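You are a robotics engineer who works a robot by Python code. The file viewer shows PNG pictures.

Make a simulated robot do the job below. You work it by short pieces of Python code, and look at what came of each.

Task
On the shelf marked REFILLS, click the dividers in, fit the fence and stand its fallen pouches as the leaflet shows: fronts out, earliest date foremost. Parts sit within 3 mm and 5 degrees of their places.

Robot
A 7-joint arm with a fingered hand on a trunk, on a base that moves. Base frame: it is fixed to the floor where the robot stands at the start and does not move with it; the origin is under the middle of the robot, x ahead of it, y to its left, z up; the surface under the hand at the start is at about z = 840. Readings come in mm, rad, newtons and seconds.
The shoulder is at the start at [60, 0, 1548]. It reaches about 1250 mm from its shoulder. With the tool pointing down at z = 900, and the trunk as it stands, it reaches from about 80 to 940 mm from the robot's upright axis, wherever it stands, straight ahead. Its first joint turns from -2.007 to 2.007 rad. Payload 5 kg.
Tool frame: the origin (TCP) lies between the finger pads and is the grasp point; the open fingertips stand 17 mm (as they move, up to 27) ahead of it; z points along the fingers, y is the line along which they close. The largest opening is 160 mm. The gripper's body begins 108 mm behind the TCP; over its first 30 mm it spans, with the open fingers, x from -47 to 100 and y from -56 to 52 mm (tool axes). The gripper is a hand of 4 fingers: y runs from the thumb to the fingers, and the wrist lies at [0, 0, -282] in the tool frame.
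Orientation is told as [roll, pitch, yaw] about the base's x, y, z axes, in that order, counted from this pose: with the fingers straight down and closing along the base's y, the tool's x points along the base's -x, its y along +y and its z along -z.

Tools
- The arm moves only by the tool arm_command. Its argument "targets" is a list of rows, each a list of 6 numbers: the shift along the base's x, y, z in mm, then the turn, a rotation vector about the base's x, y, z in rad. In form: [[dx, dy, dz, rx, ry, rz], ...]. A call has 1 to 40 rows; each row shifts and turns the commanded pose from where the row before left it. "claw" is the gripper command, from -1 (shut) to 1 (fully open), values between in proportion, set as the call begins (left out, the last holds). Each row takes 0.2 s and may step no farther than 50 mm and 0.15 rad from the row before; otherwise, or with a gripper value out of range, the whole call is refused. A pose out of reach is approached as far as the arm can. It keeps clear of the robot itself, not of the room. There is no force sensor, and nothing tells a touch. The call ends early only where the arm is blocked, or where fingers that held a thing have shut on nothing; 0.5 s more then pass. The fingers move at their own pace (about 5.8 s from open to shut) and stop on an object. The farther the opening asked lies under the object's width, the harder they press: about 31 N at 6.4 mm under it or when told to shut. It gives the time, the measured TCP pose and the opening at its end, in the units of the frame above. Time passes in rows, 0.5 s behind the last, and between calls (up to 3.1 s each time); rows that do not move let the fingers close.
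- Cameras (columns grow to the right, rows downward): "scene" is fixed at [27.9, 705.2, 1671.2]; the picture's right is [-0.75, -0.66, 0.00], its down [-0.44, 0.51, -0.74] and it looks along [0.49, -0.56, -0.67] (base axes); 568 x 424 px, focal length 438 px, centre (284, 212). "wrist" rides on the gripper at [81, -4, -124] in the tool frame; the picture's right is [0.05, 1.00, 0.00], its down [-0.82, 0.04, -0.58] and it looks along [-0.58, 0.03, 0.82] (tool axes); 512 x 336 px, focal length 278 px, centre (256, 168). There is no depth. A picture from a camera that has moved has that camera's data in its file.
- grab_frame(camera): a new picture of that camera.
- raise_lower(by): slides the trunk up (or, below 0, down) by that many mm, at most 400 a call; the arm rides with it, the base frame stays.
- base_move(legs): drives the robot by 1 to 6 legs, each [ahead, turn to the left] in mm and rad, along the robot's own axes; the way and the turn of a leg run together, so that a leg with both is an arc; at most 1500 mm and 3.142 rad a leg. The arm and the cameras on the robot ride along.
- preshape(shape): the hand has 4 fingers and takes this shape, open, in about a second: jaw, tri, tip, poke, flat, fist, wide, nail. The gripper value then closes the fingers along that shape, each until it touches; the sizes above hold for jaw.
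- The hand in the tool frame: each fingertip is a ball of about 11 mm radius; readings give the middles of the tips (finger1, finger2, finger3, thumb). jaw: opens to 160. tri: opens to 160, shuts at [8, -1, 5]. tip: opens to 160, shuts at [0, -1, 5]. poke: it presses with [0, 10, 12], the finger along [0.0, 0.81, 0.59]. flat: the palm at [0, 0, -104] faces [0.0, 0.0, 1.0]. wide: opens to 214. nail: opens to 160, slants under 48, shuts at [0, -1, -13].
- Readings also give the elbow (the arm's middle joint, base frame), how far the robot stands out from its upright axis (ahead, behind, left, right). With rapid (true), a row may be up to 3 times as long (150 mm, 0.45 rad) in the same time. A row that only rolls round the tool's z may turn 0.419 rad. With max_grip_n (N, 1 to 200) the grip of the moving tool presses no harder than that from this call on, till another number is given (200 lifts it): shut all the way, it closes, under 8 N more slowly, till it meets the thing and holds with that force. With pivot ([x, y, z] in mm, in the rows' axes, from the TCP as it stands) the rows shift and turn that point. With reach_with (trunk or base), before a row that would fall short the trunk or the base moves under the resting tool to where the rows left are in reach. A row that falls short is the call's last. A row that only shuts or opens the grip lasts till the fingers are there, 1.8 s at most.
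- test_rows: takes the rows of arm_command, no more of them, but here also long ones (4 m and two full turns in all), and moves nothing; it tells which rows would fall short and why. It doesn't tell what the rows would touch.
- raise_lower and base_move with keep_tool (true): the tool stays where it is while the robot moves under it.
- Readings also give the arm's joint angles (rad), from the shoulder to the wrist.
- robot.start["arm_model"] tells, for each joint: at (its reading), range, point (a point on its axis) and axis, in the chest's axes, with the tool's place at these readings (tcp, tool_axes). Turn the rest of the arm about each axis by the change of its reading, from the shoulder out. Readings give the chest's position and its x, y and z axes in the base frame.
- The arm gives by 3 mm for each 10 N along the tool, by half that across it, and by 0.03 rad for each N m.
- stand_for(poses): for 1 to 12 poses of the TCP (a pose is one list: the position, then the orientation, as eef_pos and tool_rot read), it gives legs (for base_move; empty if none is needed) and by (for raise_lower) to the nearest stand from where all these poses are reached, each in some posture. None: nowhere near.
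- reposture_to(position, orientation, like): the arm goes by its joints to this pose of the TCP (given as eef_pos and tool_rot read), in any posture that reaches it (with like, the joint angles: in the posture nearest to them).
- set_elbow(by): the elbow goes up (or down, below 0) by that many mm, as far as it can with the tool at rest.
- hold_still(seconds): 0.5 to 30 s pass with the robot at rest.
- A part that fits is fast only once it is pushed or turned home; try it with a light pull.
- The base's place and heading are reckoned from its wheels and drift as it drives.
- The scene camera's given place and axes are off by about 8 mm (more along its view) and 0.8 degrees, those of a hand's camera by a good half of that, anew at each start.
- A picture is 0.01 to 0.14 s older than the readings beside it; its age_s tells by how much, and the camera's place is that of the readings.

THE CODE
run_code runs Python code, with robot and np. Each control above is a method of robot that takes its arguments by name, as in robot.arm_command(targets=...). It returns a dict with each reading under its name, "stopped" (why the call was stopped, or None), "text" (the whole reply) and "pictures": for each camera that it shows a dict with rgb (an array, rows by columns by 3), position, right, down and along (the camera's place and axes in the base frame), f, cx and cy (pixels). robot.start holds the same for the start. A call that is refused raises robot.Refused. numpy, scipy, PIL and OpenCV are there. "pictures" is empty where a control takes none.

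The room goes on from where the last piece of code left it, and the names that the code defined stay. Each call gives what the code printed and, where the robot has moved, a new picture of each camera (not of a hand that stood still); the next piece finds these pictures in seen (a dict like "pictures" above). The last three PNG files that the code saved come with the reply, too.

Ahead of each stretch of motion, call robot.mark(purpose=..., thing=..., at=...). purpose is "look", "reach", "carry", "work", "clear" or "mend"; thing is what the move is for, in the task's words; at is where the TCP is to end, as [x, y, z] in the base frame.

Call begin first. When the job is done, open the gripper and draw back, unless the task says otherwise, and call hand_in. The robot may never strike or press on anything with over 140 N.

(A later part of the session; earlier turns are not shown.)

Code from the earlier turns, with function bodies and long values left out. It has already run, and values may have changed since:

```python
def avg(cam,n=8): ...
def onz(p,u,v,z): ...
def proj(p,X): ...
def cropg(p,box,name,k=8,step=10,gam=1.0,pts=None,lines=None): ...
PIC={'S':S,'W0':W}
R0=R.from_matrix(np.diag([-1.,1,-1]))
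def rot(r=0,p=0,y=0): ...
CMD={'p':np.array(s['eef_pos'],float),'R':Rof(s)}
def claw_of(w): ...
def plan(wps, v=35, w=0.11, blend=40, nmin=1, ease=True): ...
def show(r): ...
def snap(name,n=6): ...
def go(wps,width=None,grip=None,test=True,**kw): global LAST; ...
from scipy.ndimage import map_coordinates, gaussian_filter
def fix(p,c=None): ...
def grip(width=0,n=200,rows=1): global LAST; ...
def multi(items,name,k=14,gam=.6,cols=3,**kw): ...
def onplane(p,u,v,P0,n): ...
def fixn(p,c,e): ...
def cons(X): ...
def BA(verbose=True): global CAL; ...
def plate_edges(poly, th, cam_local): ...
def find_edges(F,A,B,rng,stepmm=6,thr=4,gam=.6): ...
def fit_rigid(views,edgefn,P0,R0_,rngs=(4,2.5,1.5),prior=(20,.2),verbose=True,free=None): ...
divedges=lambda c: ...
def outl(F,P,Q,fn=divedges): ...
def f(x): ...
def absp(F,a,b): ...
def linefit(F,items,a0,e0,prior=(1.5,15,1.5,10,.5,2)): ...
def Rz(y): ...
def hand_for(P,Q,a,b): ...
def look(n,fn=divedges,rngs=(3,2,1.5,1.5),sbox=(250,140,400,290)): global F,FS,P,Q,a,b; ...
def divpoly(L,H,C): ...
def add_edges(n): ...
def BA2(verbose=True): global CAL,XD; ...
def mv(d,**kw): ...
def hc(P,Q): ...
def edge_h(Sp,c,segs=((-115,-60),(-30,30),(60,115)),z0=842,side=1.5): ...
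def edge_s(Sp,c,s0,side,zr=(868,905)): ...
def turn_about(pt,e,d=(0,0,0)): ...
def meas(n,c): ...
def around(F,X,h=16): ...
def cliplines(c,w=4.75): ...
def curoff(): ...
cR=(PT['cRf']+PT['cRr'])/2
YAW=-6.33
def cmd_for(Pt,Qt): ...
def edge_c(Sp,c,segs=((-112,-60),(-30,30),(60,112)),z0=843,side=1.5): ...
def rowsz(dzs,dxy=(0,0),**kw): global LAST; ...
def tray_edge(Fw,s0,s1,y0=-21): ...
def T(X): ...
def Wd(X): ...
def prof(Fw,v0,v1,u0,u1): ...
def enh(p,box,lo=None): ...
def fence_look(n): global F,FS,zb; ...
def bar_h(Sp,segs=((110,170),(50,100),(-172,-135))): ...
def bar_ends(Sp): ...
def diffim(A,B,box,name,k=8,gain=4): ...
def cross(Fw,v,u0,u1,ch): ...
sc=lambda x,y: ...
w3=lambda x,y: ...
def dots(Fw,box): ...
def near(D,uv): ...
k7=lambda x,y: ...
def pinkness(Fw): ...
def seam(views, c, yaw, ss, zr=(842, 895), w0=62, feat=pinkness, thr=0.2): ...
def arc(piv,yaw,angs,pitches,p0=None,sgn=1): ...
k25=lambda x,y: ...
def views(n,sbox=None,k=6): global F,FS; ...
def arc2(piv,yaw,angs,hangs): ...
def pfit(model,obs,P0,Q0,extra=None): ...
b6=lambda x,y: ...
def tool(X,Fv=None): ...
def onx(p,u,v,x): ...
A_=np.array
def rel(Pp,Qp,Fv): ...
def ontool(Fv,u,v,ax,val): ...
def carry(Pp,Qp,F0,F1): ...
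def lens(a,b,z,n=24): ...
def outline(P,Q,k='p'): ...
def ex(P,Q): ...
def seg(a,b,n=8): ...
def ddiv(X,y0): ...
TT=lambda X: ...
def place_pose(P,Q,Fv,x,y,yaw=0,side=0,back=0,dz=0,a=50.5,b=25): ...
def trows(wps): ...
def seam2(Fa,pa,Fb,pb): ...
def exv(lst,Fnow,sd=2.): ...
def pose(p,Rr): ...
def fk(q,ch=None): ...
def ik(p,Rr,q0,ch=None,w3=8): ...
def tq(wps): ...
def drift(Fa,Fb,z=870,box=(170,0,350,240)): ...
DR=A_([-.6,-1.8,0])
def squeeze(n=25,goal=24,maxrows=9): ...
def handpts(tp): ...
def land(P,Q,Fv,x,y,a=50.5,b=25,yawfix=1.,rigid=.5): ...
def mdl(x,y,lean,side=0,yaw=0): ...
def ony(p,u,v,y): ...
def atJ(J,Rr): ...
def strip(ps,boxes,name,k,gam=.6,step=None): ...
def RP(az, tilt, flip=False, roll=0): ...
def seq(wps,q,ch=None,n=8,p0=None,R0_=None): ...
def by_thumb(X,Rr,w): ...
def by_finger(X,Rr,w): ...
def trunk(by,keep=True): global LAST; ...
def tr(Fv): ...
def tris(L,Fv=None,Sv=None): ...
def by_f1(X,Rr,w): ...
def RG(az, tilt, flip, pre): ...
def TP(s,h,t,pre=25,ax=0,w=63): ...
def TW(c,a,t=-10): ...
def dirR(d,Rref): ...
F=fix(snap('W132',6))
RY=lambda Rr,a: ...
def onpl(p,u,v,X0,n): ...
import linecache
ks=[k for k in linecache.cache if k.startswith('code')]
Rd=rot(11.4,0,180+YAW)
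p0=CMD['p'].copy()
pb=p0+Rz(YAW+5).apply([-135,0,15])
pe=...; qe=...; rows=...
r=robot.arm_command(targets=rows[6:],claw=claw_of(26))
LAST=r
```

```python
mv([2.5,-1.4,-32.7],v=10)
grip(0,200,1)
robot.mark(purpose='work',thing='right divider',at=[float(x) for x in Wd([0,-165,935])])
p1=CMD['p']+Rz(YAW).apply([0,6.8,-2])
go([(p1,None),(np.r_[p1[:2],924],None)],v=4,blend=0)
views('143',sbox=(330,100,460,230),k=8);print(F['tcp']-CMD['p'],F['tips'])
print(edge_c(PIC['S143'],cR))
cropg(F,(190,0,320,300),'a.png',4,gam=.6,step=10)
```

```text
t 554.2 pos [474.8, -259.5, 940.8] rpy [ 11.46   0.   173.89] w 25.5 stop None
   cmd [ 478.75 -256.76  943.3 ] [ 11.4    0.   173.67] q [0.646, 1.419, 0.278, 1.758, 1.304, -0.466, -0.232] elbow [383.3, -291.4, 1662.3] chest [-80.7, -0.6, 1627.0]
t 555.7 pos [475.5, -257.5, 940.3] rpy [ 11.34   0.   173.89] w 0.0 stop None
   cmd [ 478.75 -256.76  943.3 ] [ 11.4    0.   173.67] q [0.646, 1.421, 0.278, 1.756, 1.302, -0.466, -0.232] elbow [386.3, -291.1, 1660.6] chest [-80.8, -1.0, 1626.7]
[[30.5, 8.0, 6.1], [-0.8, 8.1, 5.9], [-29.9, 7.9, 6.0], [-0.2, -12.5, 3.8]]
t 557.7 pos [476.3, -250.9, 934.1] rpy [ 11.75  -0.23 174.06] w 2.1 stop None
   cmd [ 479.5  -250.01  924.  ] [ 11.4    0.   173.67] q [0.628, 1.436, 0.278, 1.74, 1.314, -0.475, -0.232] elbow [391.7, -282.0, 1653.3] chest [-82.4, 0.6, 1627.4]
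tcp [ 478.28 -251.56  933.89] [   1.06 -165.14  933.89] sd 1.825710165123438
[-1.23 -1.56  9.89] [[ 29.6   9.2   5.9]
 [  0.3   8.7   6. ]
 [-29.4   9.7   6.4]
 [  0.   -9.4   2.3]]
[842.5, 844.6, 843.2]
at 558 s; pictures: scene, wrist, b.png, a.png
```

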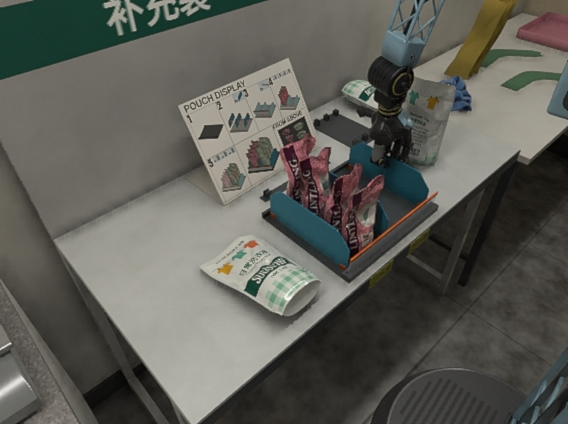

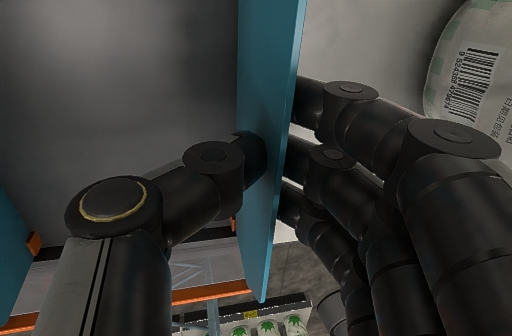

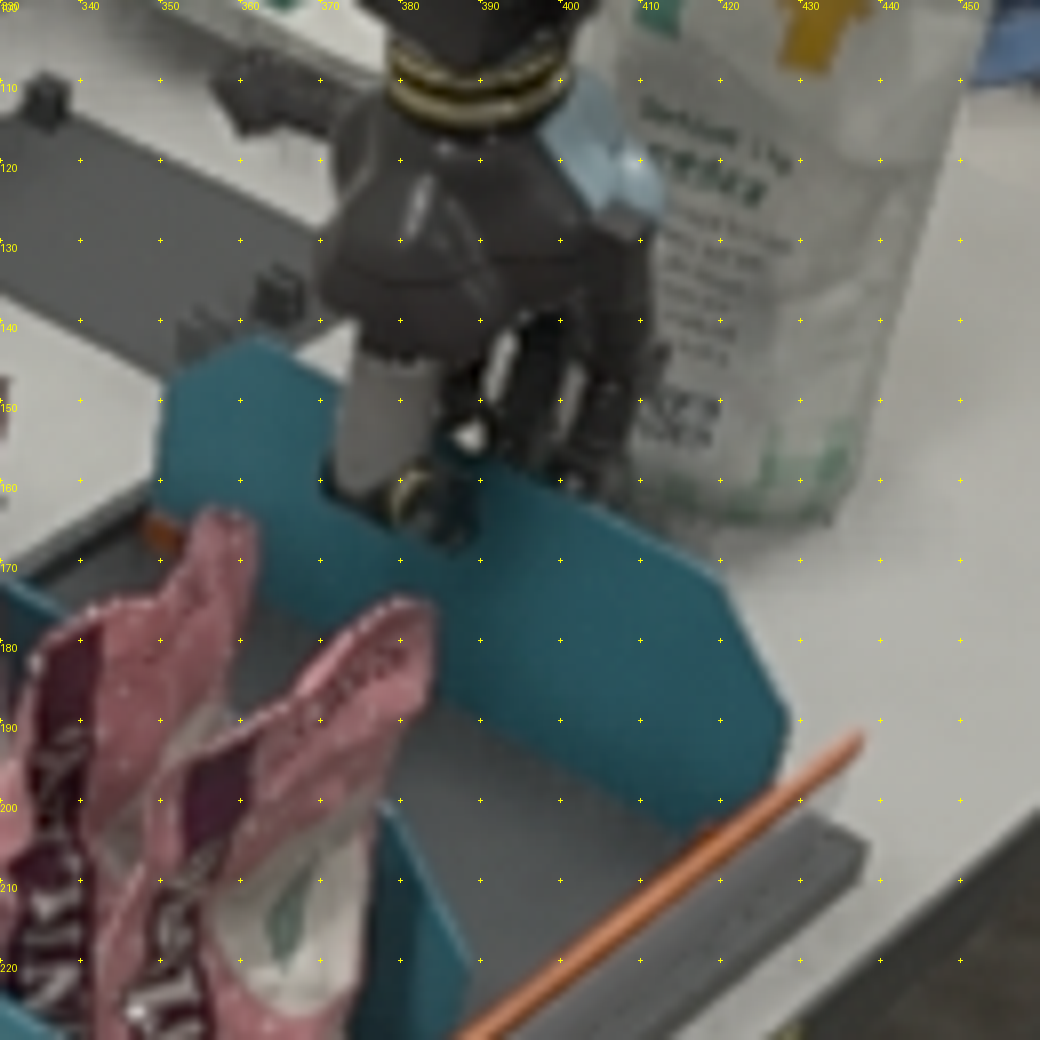

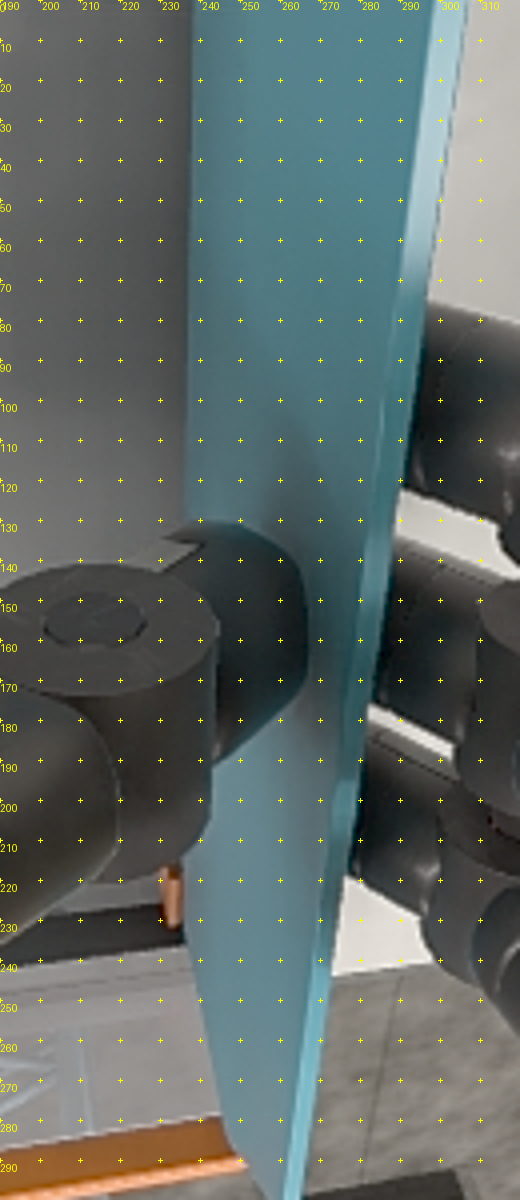

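```python
print('bottom inner face',[T(onz(F,*uv,843.5)).round(1) for uv in [(238,5),(236.5,120)]],'top',[T(onz(F,*uv,953)).round(1) for uv in [(302,5),(280,170),(264,295)]])
Fa=F
rowsz([4,5,4,2.3,1.2])
views('144',sbox=(330,100,460,230),k=8);print(F['tcp']-CMD['p'],F['tips'])
print(edge_c(PIC['S144'],cR),edge_s(PIC['S143'],cR,140,1.5),edge_s(PIC['S144'],cR,140,1.5))
strip([Fa,F],(190,190,300,320),'a.png',6,gam=.55,step=10)
```

```text
bottom inner face [array([  59.1, -164.4,  843.5]), array([ -20.7, -164.8,  843.5])] top [array([  69.5, -166.1,  953. ]), array([   7.9, -165.9,  953. ]), array([ -89.3, -166.2,  953. ])]
t 558.7 pos [476.8, -250.9, 935.6] rpy [ 11.57  -0.46 173.95] w 0.7 stop None
   cmd [ 479.5  -250.01  940.5 ] [ 11.4    0.   173.67] q [0.628, 1.428, 0.276, 1.751, 1.314, -0.469, -0.232] elbow [390.3, -282.0, 1655.4] chest [-80.6, 0.3, 1626.4]
tcp [ 478.09 -250.52  935.81] [   0.75 -164.13  935.81] sd 1.3005021051325505
[-1.42 -0.52 -4.69] [[ 29.6   9.2   5.9]
 [  0.3   8.7   6. ]
 [-29.4   9.7   6.4]
 [  0.1 -11.3   2.4]]
[842.6, 845.1, 843.4] [139.25, 137.5] [139.25, 137.75]
at 559 s; pictures: scene, wrist, b.png, a.png
```

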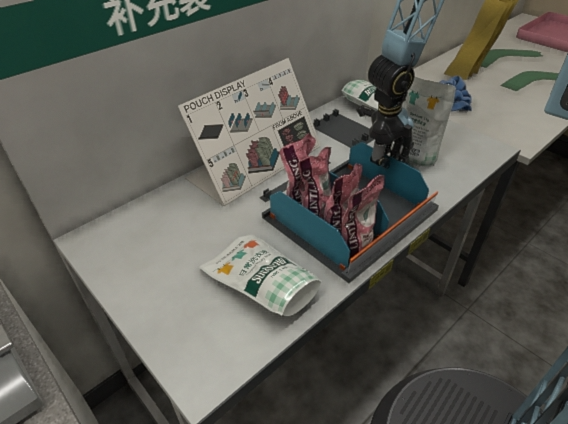

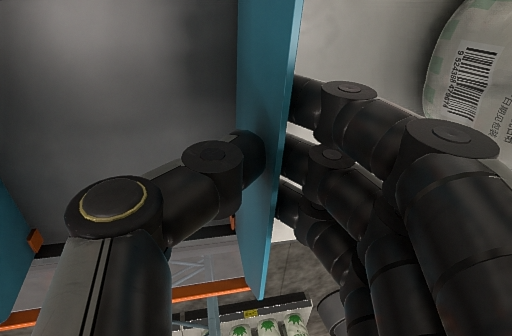

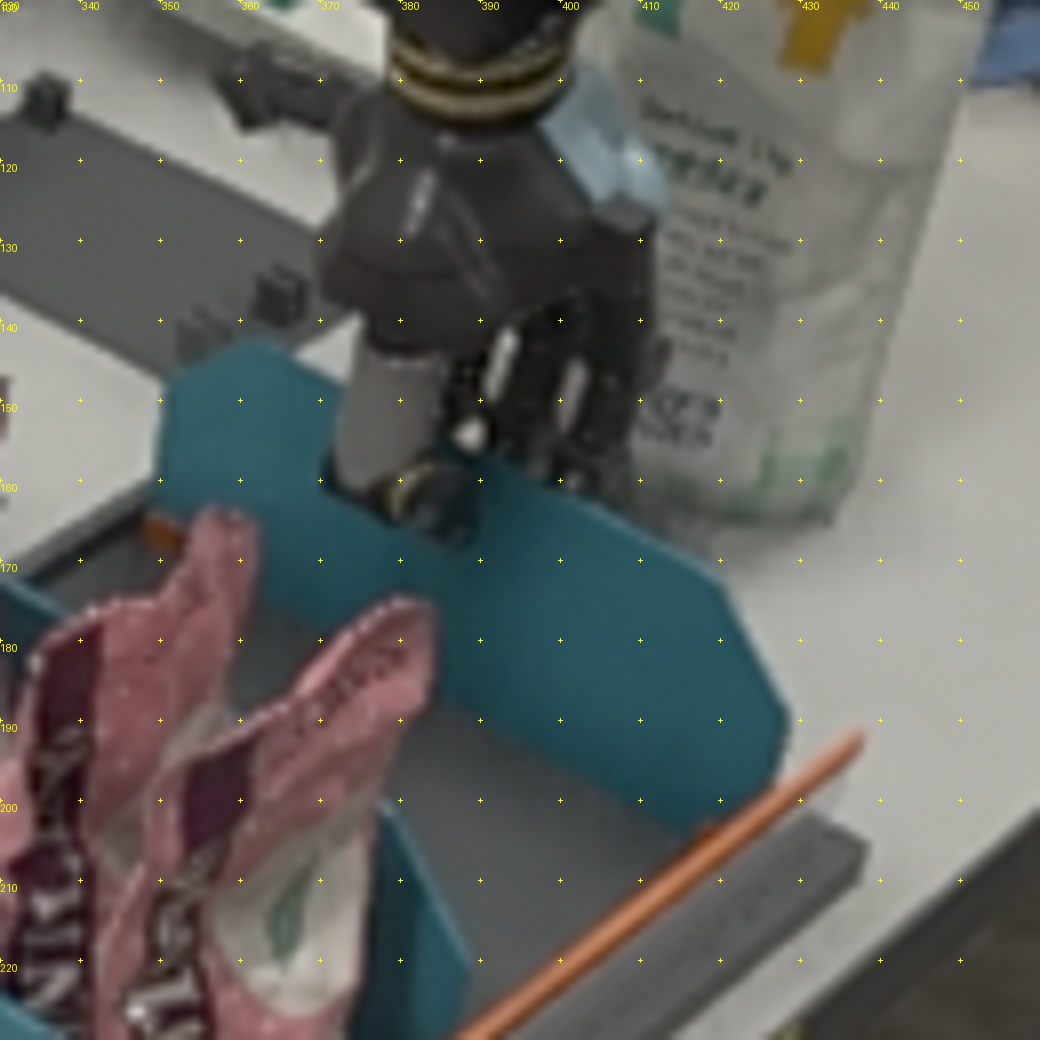

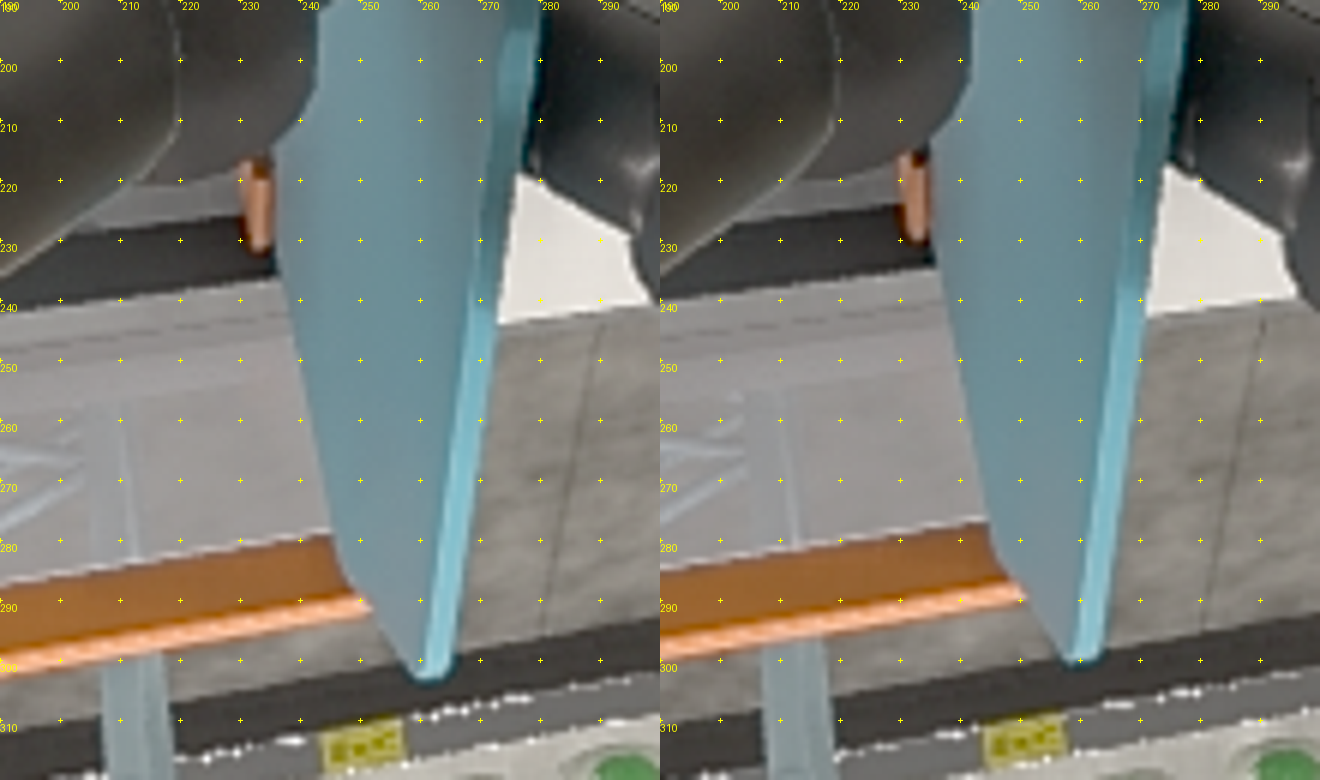

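```python
robot.mark(purpose='clear',thing='right divider',at=[float(x) for x in Wd([0,-165,1000])])
rowsz([-1.5,0,0,0,0],claw=claw_of(30))
print(LAST['gripper_width'])
Rw=RP(YAW+95,10,True)
robot.mark(purpose='reach',thing='white pouch 05 JAN 29',at=[float(x) for x in Wd([28,-357,1016])])
go([(CMD['p']+[0,0,60],None),(Wd([10,-200,1130]),RP(YAW+92,0,True)),(Wd([26,-340,1165]),Rw),(Wd([29,-357,1140]),Rw)],width=80,v=30,blend=35)
views('145',sbox=(350,20,510,200),k=6.5);print(F['tcp']-CMD['p'],F['tips']);print(edge_c(PIC['S145'],cR))
```

```text
t 560.1 pos [477.4, -253.7, 937.3] rpy [ 11.69  -0.46 173.84] w 31.5 stop None
   cmd [ 479.5  -250.01  939.  ] [ 11.4    0.   173.67] q [0.628, 1.426, 0.276, 1.749, 1.319, -0.469, -0.234] elbow [389.1, -284.1, 1659.9] chest [-81.7, -1.1, 1627.1]
31.5
t 563.5 pos [482.2, -448.3, 1137.0] rpy [ -9.91  -0.17 178.76] w 78.5 stop None
   cmd [ 484.9  -445.34 1140.  ] [-10.     0.   178.67] q [1.299, 1.309, 0.766, 1.578, 2.173, -0.81, -1.696] elbow [141.2, -463.2, 1724.9] chest [-81.8, -1.3, 1627.0]
tcp [ 483.08 -448.1  1137.63] [  27.49 -359.95 1137.63] sd 2.5306319945584637
[-1.82 -2.76 -2.37] [[ 30.5  49.8   6. ]
 [ -0.1  49.7   6. ]
 [-29.7  50.3   6.3]
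 [ -0.5 -51.4   3.7]]
[844.6, 846.0, 844.0]
at 564 s; pictures: scene, wrist, b.png, a.png
```

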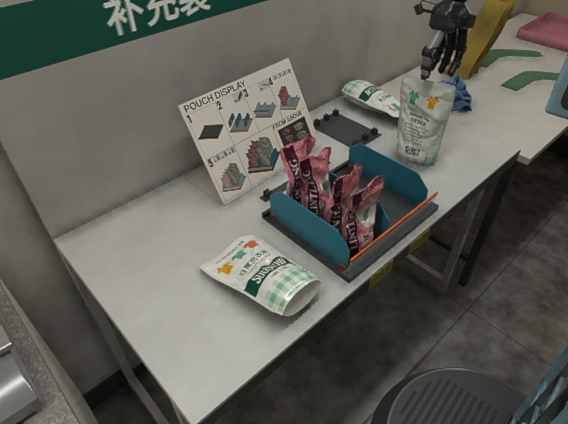

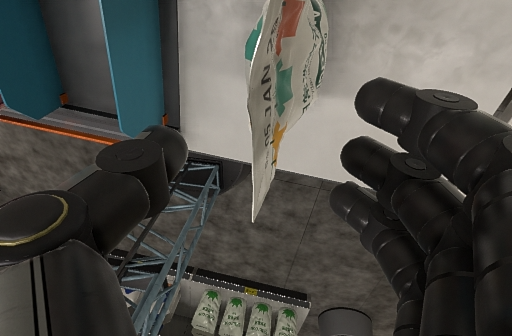

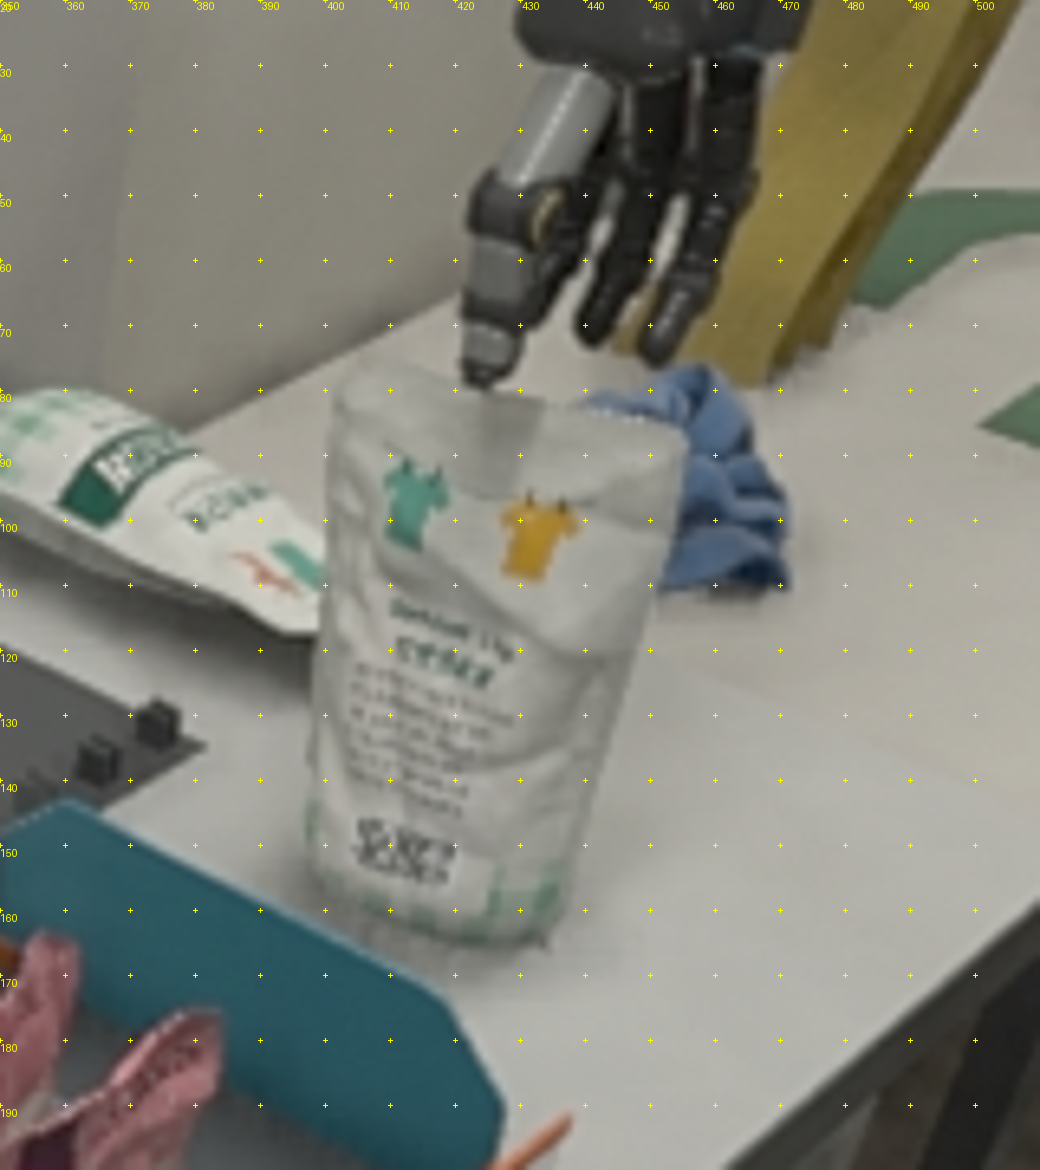

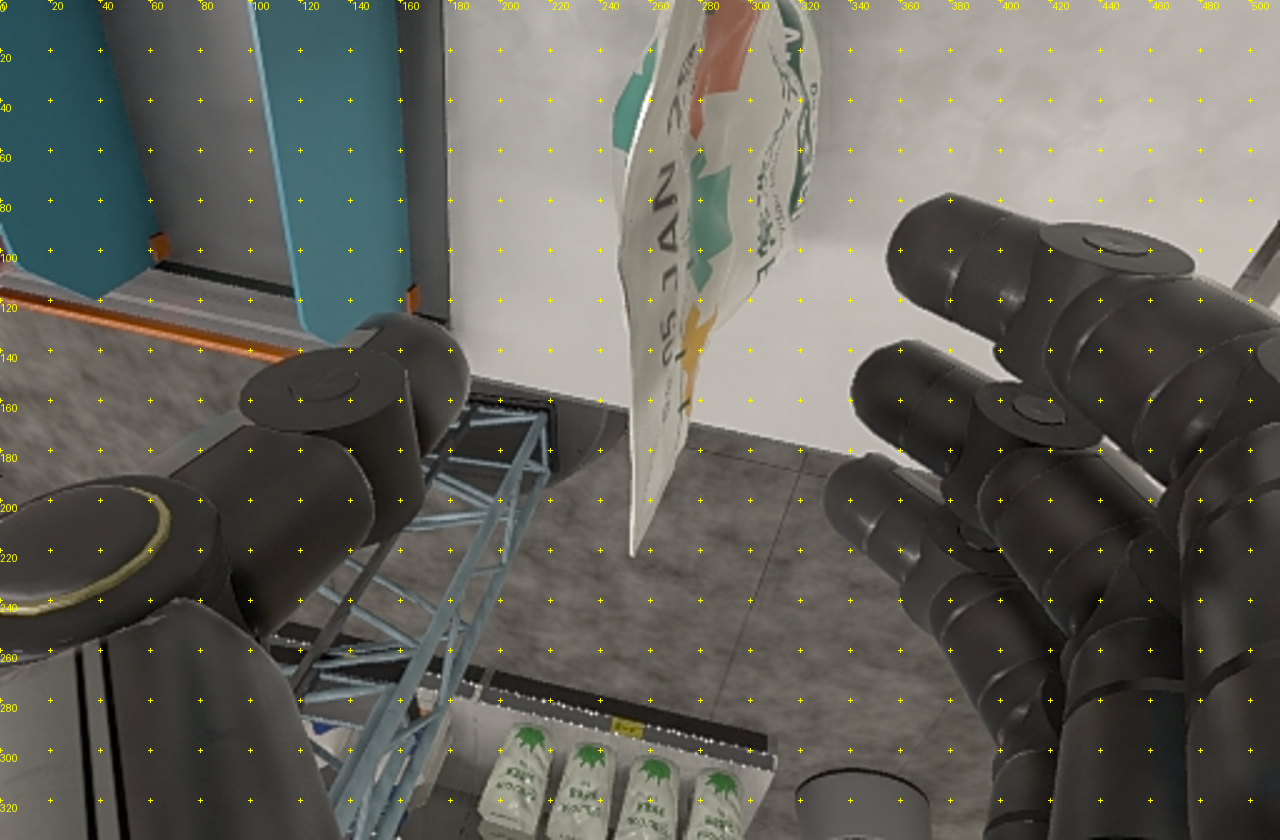

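```python
PIC['S146']=avg('scene',8);FS=fix(PIC['S146']);F=fix(snap('W146',4));print(FS['sd'],F['sd'])
strip([fix(PIC['S128']),fix(PIC['S144']),FS],(335,130,445,225),'a.png',4.8,gam=.7,step=10)
def top_y(Sp,y0,seg=(-90,-40),z=953):
    Fs=fix(Sp);im=Fs['rgb'].astype(float);g=im@[.3,.59,.11]
    ys=y0+np.arange(-25,25,.1);X=np.array([Wd([x,0,z]) for x in np.arange(*seg,1.)])[None]+ys[:,None,None]*Rz(YAW).apply([0,1,0])
    uv=proj(Fs,X);f=map_coordinates(g,[uv[...,1]-.5,uv[...,0]-.5],order=1).mean(1);h=(f[:40].mean()+f[-40:].mean())/2;return round(float(ys[np.abs(f-h).argmin()]),1)
for k in ('S28','S30','S31','S32','S33','S42','S43','S60','S87','S100','S110','S125','S128','S130','S132','S133','S135','S136','S137','S138','S141','S142','S143','S144','S145','S146'): print(k,edge_c(PIC[k],cR),top_y(PIC[k],-164.3,(-98,-70)))
print([T(onz(F,*uv,953)).round(1) for uv in [(101,5),(111,60),(122,128)]],[T(onz(F,*uv,843.5)).round(1) for uv in [(159.5,5),(162,60),(164.5,110)]])
cropg(F,(0,0,200,160),'b.png',7,gam=.6,step=10)
```

```text
0.6906858817777831 2.5661089428628263
S28 [843.6, 843.3, 843.5] -175.7
S30 [843.6, 843.4, 843.7] -176.0
S31 [843.6, 843.2, 843.6] -175.8
S32 [843.6, 843.4, 843.5] -174.9
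Traceback (most recent call last):
  File "code244", line 7, in <module>
    for k in ('S28','S30','S31','S32','S33','S42','S43','S60','S87','S100','S110','S125','S128','S130','S132','S133','S135','S136','S137','S138','S141','S142','S143','S144','S145','S146'): print(k,edge_c(PIC[k],cR),top_y(PIC[k],-164.3,(-98,-70)))
                                                                                                                                                                                                            ~~~^^^
KeyError: 'S33'
at 564 s; pictures: a.png
```

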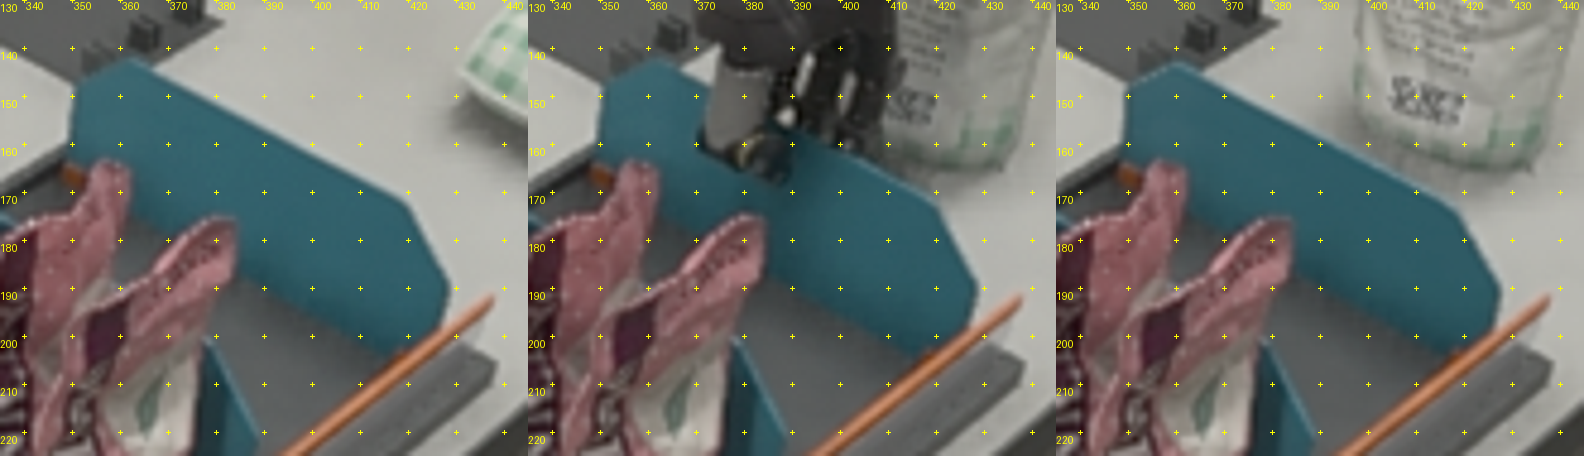

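```python
for k in ('S29','S42','S43','S60','S87','S100','S110','S125','S128','S130','S132','S133','S135','S136','S137','S138','S141','S142','S143','S144','S145','S146'): print(k,edge_c(PIC[k],cR),top_y(PIC[k],-170,(-98,-70)),top_y(PIC[k],-170,(70,98)),edge_s(PIC[k],cR,140,1.5))
print([T(onz(F,*uv,953)).round(1) for uv in [(101,5),(111,60),(122,128)]],[T(onz(F,*uv,843.5)).round(1) for uv in [(159.5,5),(162,60),(164.5,110)]])
cropg(F,(0,0,200,160),'b.png',7,gam=.6,step=10)
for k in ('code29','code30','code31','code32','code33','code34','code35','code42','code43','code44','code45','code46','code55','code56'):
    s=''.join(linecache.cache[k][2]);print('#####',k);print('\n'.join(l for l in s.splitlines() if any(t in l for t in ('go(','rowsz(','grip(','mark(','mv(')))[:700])
```

```text
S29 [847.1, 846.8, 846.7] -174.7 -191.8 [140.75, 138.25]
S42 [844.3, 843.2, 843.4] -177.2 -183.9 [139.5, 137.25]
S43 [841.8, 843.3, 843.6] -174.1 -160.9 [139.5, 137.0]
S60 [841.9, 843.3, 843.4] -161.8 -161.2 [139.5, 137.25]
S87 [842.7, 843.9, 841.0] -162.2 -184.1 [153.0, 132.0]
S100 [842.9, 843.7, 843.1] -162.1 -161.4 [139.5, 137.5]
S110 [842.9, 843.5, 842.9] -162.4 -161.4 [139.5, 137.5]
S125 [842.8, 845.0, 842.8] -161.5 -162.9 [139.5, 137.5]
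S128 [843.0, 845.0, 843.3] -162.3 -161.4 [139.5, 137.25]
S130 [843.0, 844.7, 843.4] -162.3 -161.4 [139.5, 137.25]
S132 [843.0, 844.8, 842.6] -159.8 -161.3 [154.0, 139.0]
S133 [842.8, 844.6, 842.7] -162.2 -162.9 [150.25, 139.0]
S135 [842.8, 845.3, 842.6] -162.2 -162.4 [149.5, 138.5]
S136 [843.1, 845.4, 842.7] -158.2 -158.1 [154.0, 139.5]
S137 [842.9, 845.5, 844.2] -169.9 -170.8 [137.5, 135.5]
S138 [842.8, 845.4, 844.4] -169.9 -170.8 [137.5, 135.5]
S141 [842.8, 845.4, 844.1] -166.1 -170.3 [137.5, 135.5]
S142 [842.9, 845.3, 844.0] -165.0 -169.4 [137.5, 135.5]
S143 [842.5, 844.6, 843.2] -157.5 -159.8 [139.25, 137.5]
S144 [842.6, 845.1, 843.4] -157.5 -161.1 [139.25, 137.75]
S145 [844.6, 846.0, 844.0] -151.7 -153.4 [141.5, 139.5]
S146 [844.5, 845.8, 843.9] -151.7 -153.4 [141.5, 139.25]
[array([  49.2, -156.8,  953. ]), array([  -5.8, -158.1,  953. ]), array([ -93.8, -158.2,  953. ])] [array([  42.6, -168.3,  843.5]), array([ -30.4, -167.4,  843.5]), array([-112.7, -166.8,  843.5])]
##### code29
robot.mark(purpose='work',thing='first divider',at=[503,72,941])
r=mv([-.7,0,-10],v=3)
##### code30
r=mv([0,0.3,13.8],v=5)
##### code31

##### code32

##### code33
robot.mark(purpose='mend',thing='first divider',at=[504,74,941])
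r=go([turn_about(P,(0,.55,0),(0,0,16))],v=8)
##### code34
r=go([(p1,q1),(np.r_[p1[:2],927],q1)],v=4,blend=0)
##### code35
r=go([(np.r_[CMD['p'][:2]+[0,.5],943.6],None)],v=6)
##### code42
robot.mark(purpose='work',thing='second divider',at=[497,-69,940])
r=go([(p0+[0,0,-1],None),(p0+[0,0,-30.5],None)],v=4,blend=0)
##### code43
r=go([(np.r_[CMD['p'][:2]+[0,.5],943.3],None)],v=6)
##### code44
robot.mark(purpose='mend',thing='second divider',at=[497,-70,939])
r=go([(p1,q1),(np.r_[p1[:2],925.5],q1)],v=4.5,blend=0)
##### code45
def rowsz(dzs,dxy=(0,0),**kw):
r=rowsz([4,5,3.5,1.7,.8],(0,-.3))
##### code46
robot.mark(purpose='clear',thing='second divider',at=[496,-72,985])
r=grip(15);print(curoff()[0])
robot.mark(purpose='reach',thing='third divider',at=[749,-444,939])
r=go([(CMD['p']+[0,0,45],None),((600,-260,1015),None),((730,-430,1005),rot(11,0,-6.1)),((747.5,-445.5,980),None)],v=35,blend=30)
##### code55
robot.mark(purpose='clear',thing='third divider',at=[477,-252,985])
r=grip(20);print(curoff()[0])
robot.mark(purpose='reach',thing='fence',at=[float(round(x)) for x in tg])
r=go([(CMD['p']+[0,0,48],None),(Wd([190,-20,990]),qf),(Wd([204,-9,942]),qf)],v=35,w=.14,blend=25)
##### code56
at 564 s; pictures: b.png
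```

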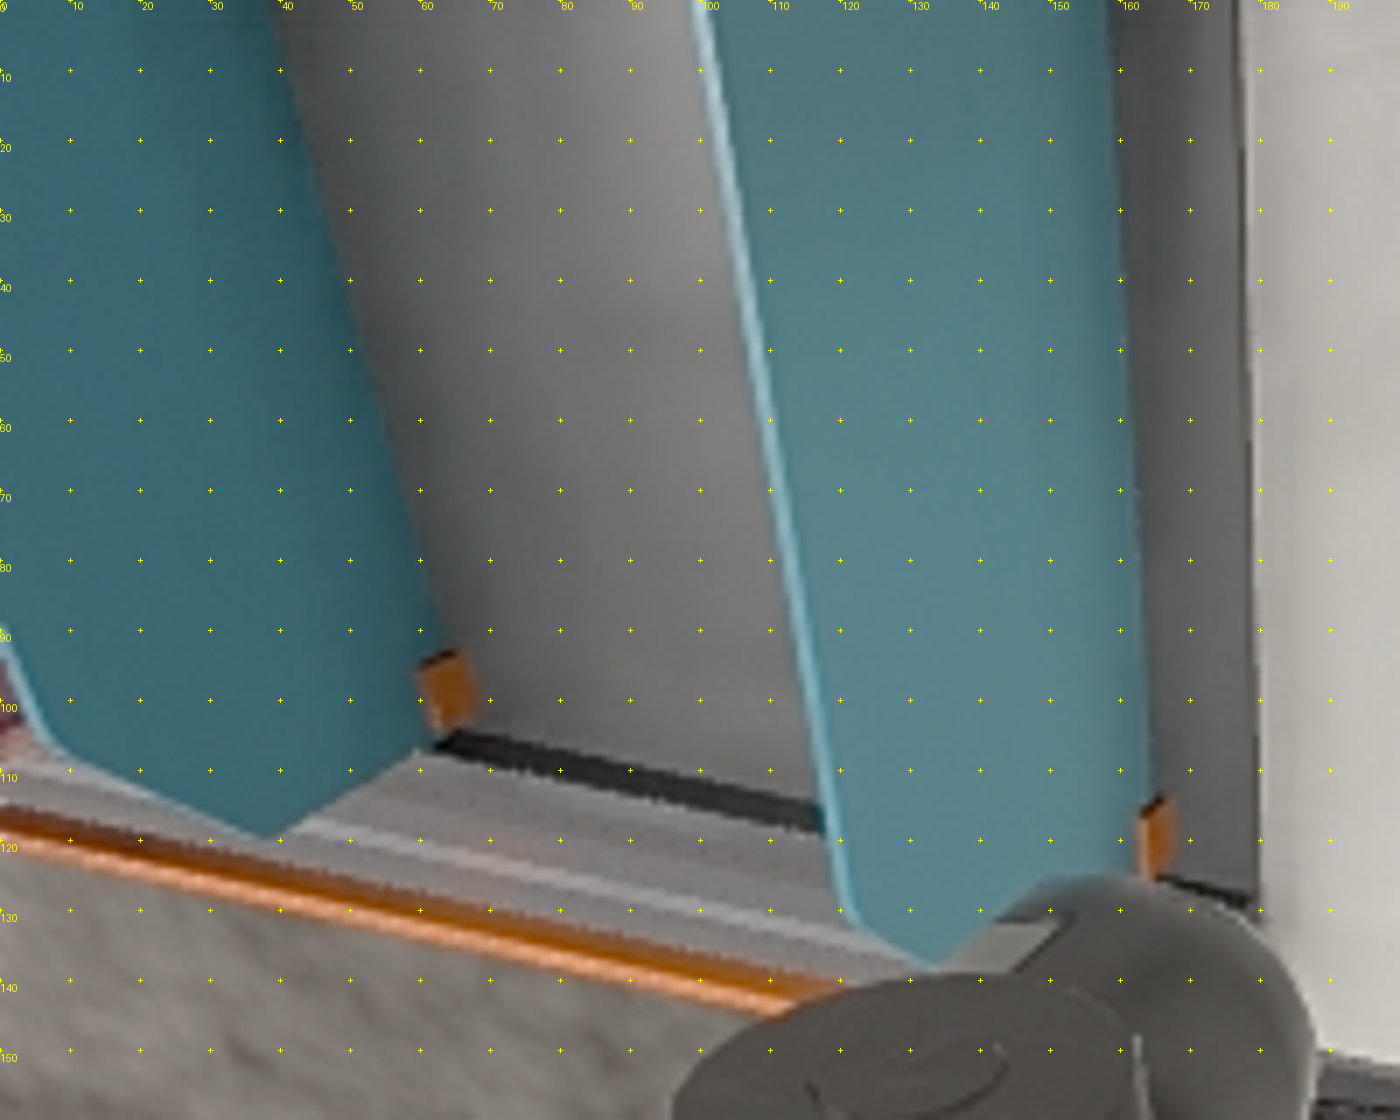

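```python
robot.mark(purpose='mend',thing='right divider',at=[float(x) for x in Wd([0,-165,935])])
pu=A_([479.5,-250.01,943.3])+Rz(YAW).apply([-.6,-.8,0])   # upright pinch pose
pg=pu+Rz(YAW).apply([0,7,0])
go([(Wd([20,-320,1160]),RP(YAW+94,5,True)),(Wd([8,-190,1130]),RP(YAW+92,-3,True)),(pg+[0,0,60],Rd),(pg+[0,0,30],Rd)],width=28,v=32,blend=35)
Fa=fix(snap('W147a',2));cropg(Fa,(180,0,330,300),'b.png',4,gam=.6,step=10)
print(T(Fa['tcp']),Fa['w'])
```

```text
t 566.5 pos [476.6, -247.7, 970.9] rpy [ 11.69  -0.52 173.78] w 27.8 stop None
   cmd [ 479.59 -243.78  973.3 ] [ 11.4    0.   173.67] q [0.616, 1.36, 0.276, 1.81, 1.353, -0.468, -0.236] elbow [393.1, -278.2, 1689.0] chest [-81.6, -1.0, 1626.9]
[   1.11 -161.15  968.7 ] 27.8
at 567 s; pictures: scene, wrist, b.png
```

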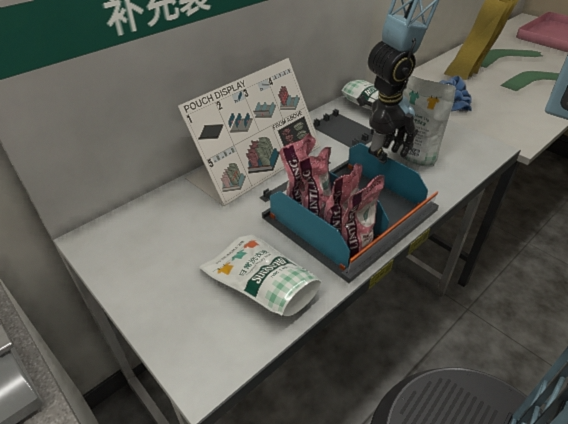

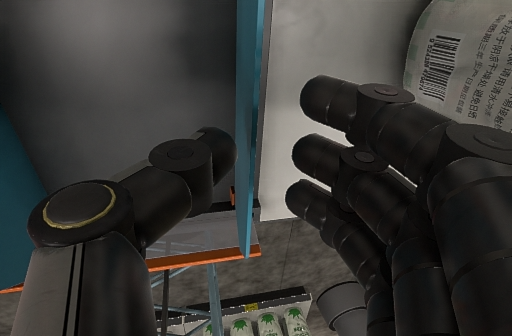

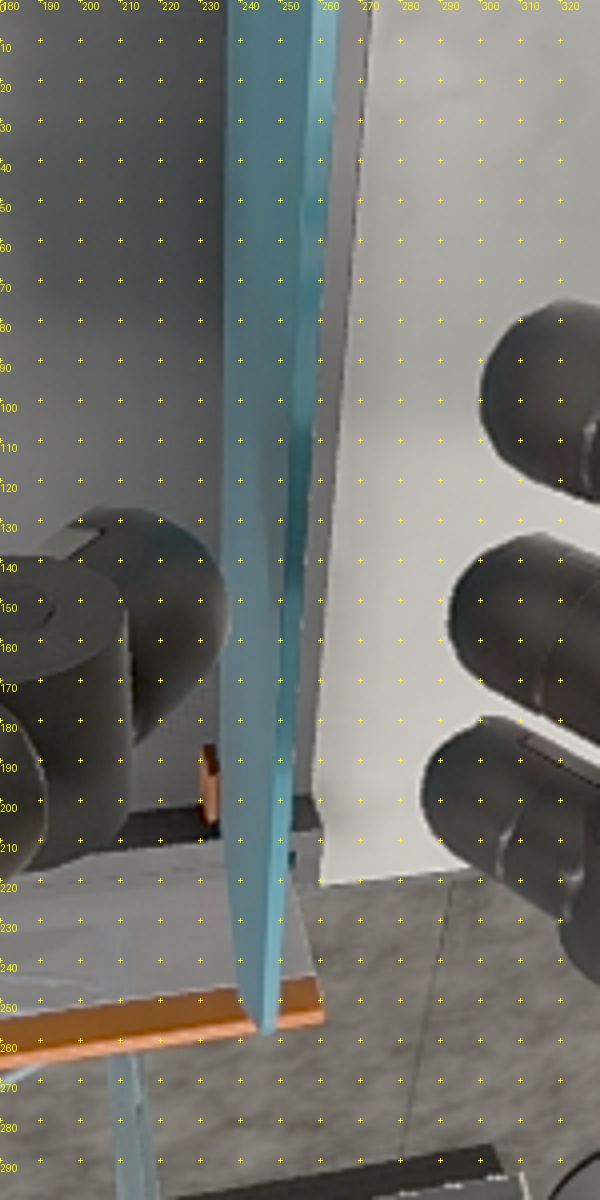

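```python
go([(pg+Rz(YAW).apply([0,1.5,1]),Rd)],v=10)
grip(0,200,1)
go([(pu+[0,0,2],Rd),(pu+[0,0,17],Rd)],v=5,blend=1)
views('147',sbox=(330,100,460,230),k=8);print(F['tcp']-CMD['p'],F['tips']);print(edge_c(PIC['S147'],cR,z0=855))
cropg(F,(190,0,320,300),'a.png',4,gam=.6,step=10)
```

```text
t 567.8 pos [477.1, -245.6, 942.2] rpy [ 11.75  -0.52 173.66] w 27.8 stop None
   cmd [ 479.75 -242.29  944.3 ] [ 11.4    0.   173.67] q [0.607, 1.414, 0.269, 1.766, 1.323, -0.466, -0.209] elbow [396.7, -275.4, 1665.3] chest [-81.8, -1.1, 1626.8]
t 569.7 pos [477.3, -245.6, 942.1] rpy [ 11.75  -0.4  173.66] w 0.5 stop None
   cmd [ 479.75 -242.29  944.3 ] [ 11.4    0.   173.67] q [0.607, 1.414, 0.269, 1.766, 1.321, -0.466, -0.208] elbow [396.7, -275.4, 1665.3] chest [-81.8, -1.0, 1626.8]
[[30.0, 9.0, 5.5], [0.2, 7.9, 5.7], [-30.7, 8.9, 6.3], [0.1, -10.9, 3.0]]
t 571.5 pos [476.4, -253.2, 959.5] rpy [ 11.75  -0.4  173.66] w 0.4 stop None
   cmd [ 478.82 -250.74  960.3 ] [ 11.4    0.   173.67] q [0.616, 1.381, 0.264, 1.787, 1.342, -0.457, -0.232] elbow [391.3, -275.8, 1682.7] chest [-81.7, -1.1, 1626.8]
tcp [ 477.49 -252.15  958.43] [   0.34 -165.81  958.43] sd 3.2832456126069673
[-1.32 -1.41 -1.87] [[ 30.    9.    5.5]
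 [  0.2   7.9   5.7]
 [-30.7   8.9   6.3]
 [  0.1 -10.9   3. ]]
[863.9, 862.8, 864.5]
at 572 s; pictures: scene, wrist, b.png, a.png
```

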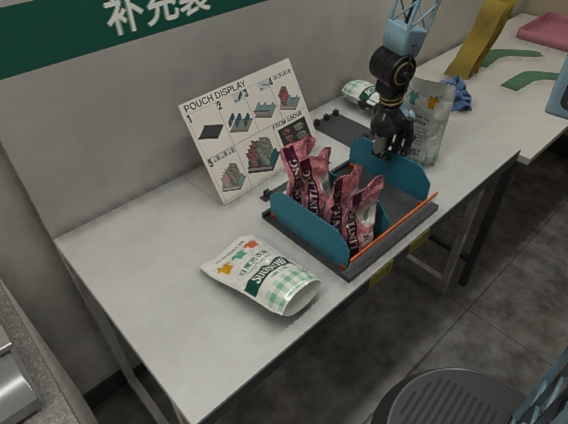

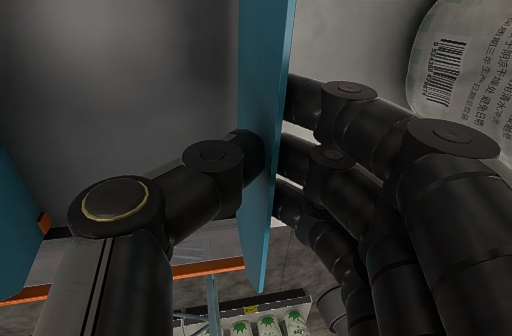

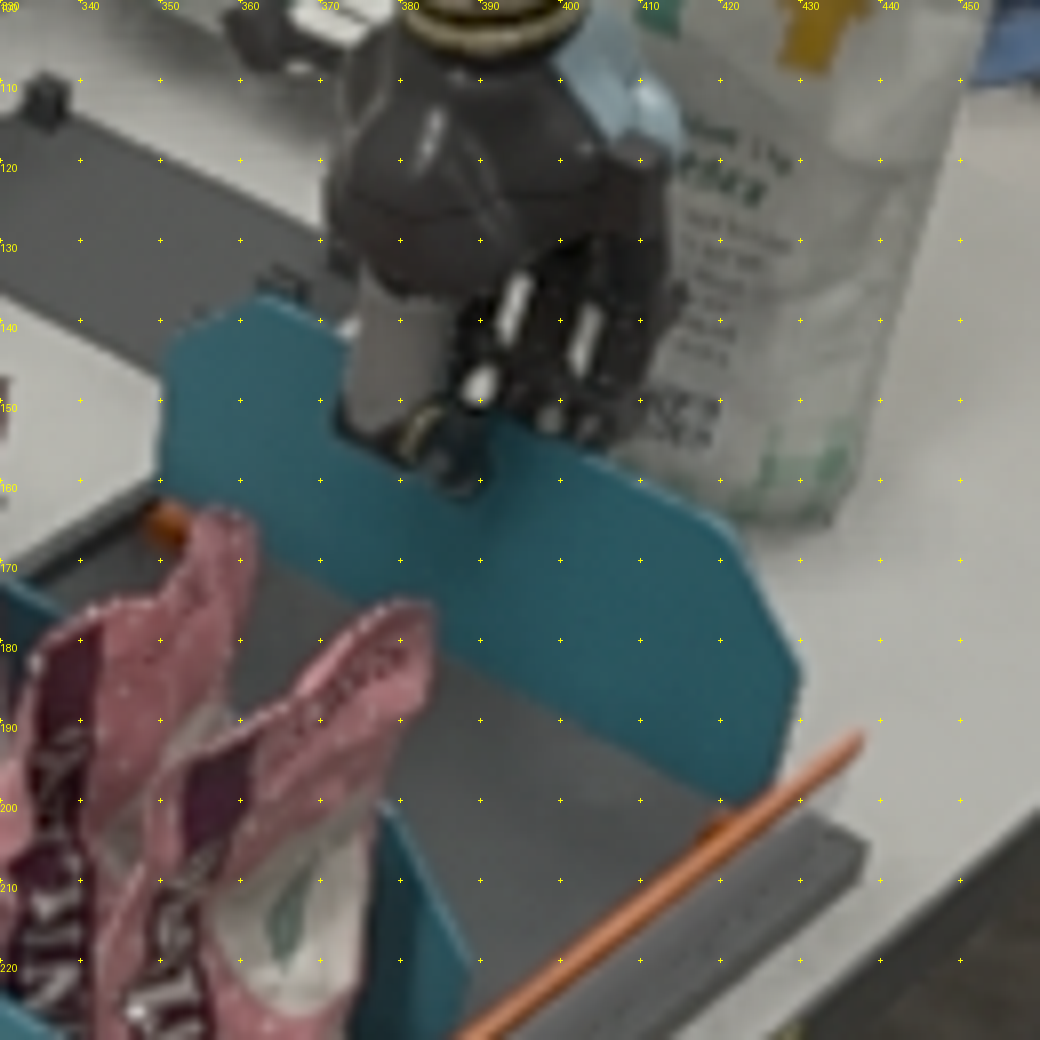

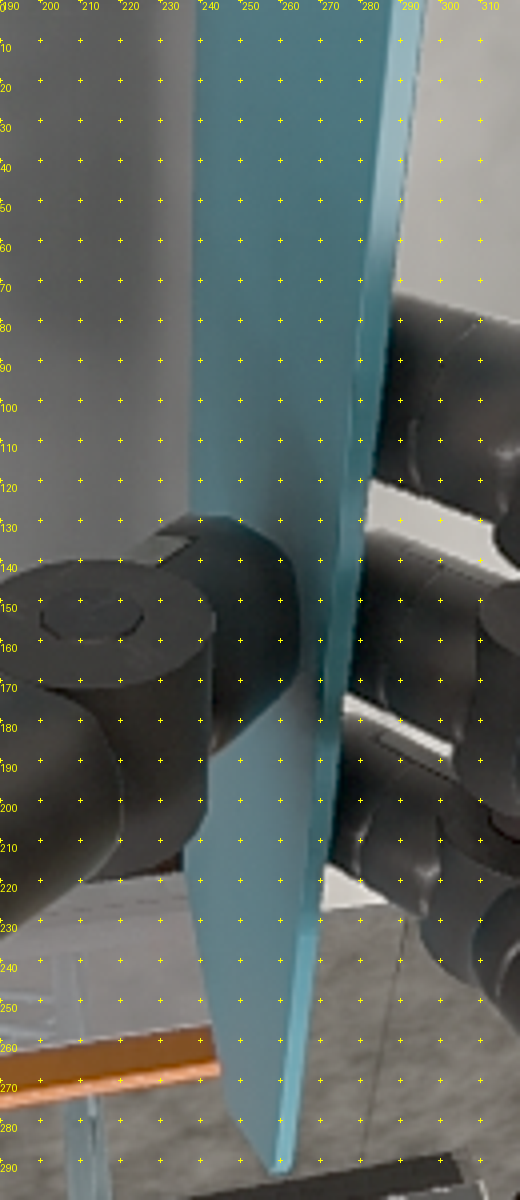

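```python
zb=843.5+(F['tcp'][2]-941.3);print(zb)
print('bottom inner face',[T(onz(F,*uv,zb)).round(1) for uv in [(238.7,5),(237.3,120),(235.7,215)]],'top',[T(onz(F,*uv,zb+109.5)).round(1) for uv in [(291.7,5),(273,170),(260.5,290)]])
W=fix(PIC['W144'])
multi([(W,(20,215,70,265)),(F,(20,200,70,250)),(W,(215,195,265,245)),(F,(215,180,265,230))],'a.png',k=10,cols=2)
print('mid post',T(onz(W,41,249,843.5)),T(onz(F,51,229,843.5)))
```

```text
860.6262059751447
bottom inner face [array([  57.6, -166.7,  860.6]), array([ -25.3, -167.1,  860.6]), array([-135.3, -167.2,  860.6])] top [array([  68.1, -166.1,  970.1]), array([   2. , -166. ,  970.1]), array([ -96.9, -166.6,  970.1])]
mid post [-146.66   18.42  843.5 ] [-143.17   14.87  843.5 ]
at 572 s; pictures: a.png
```

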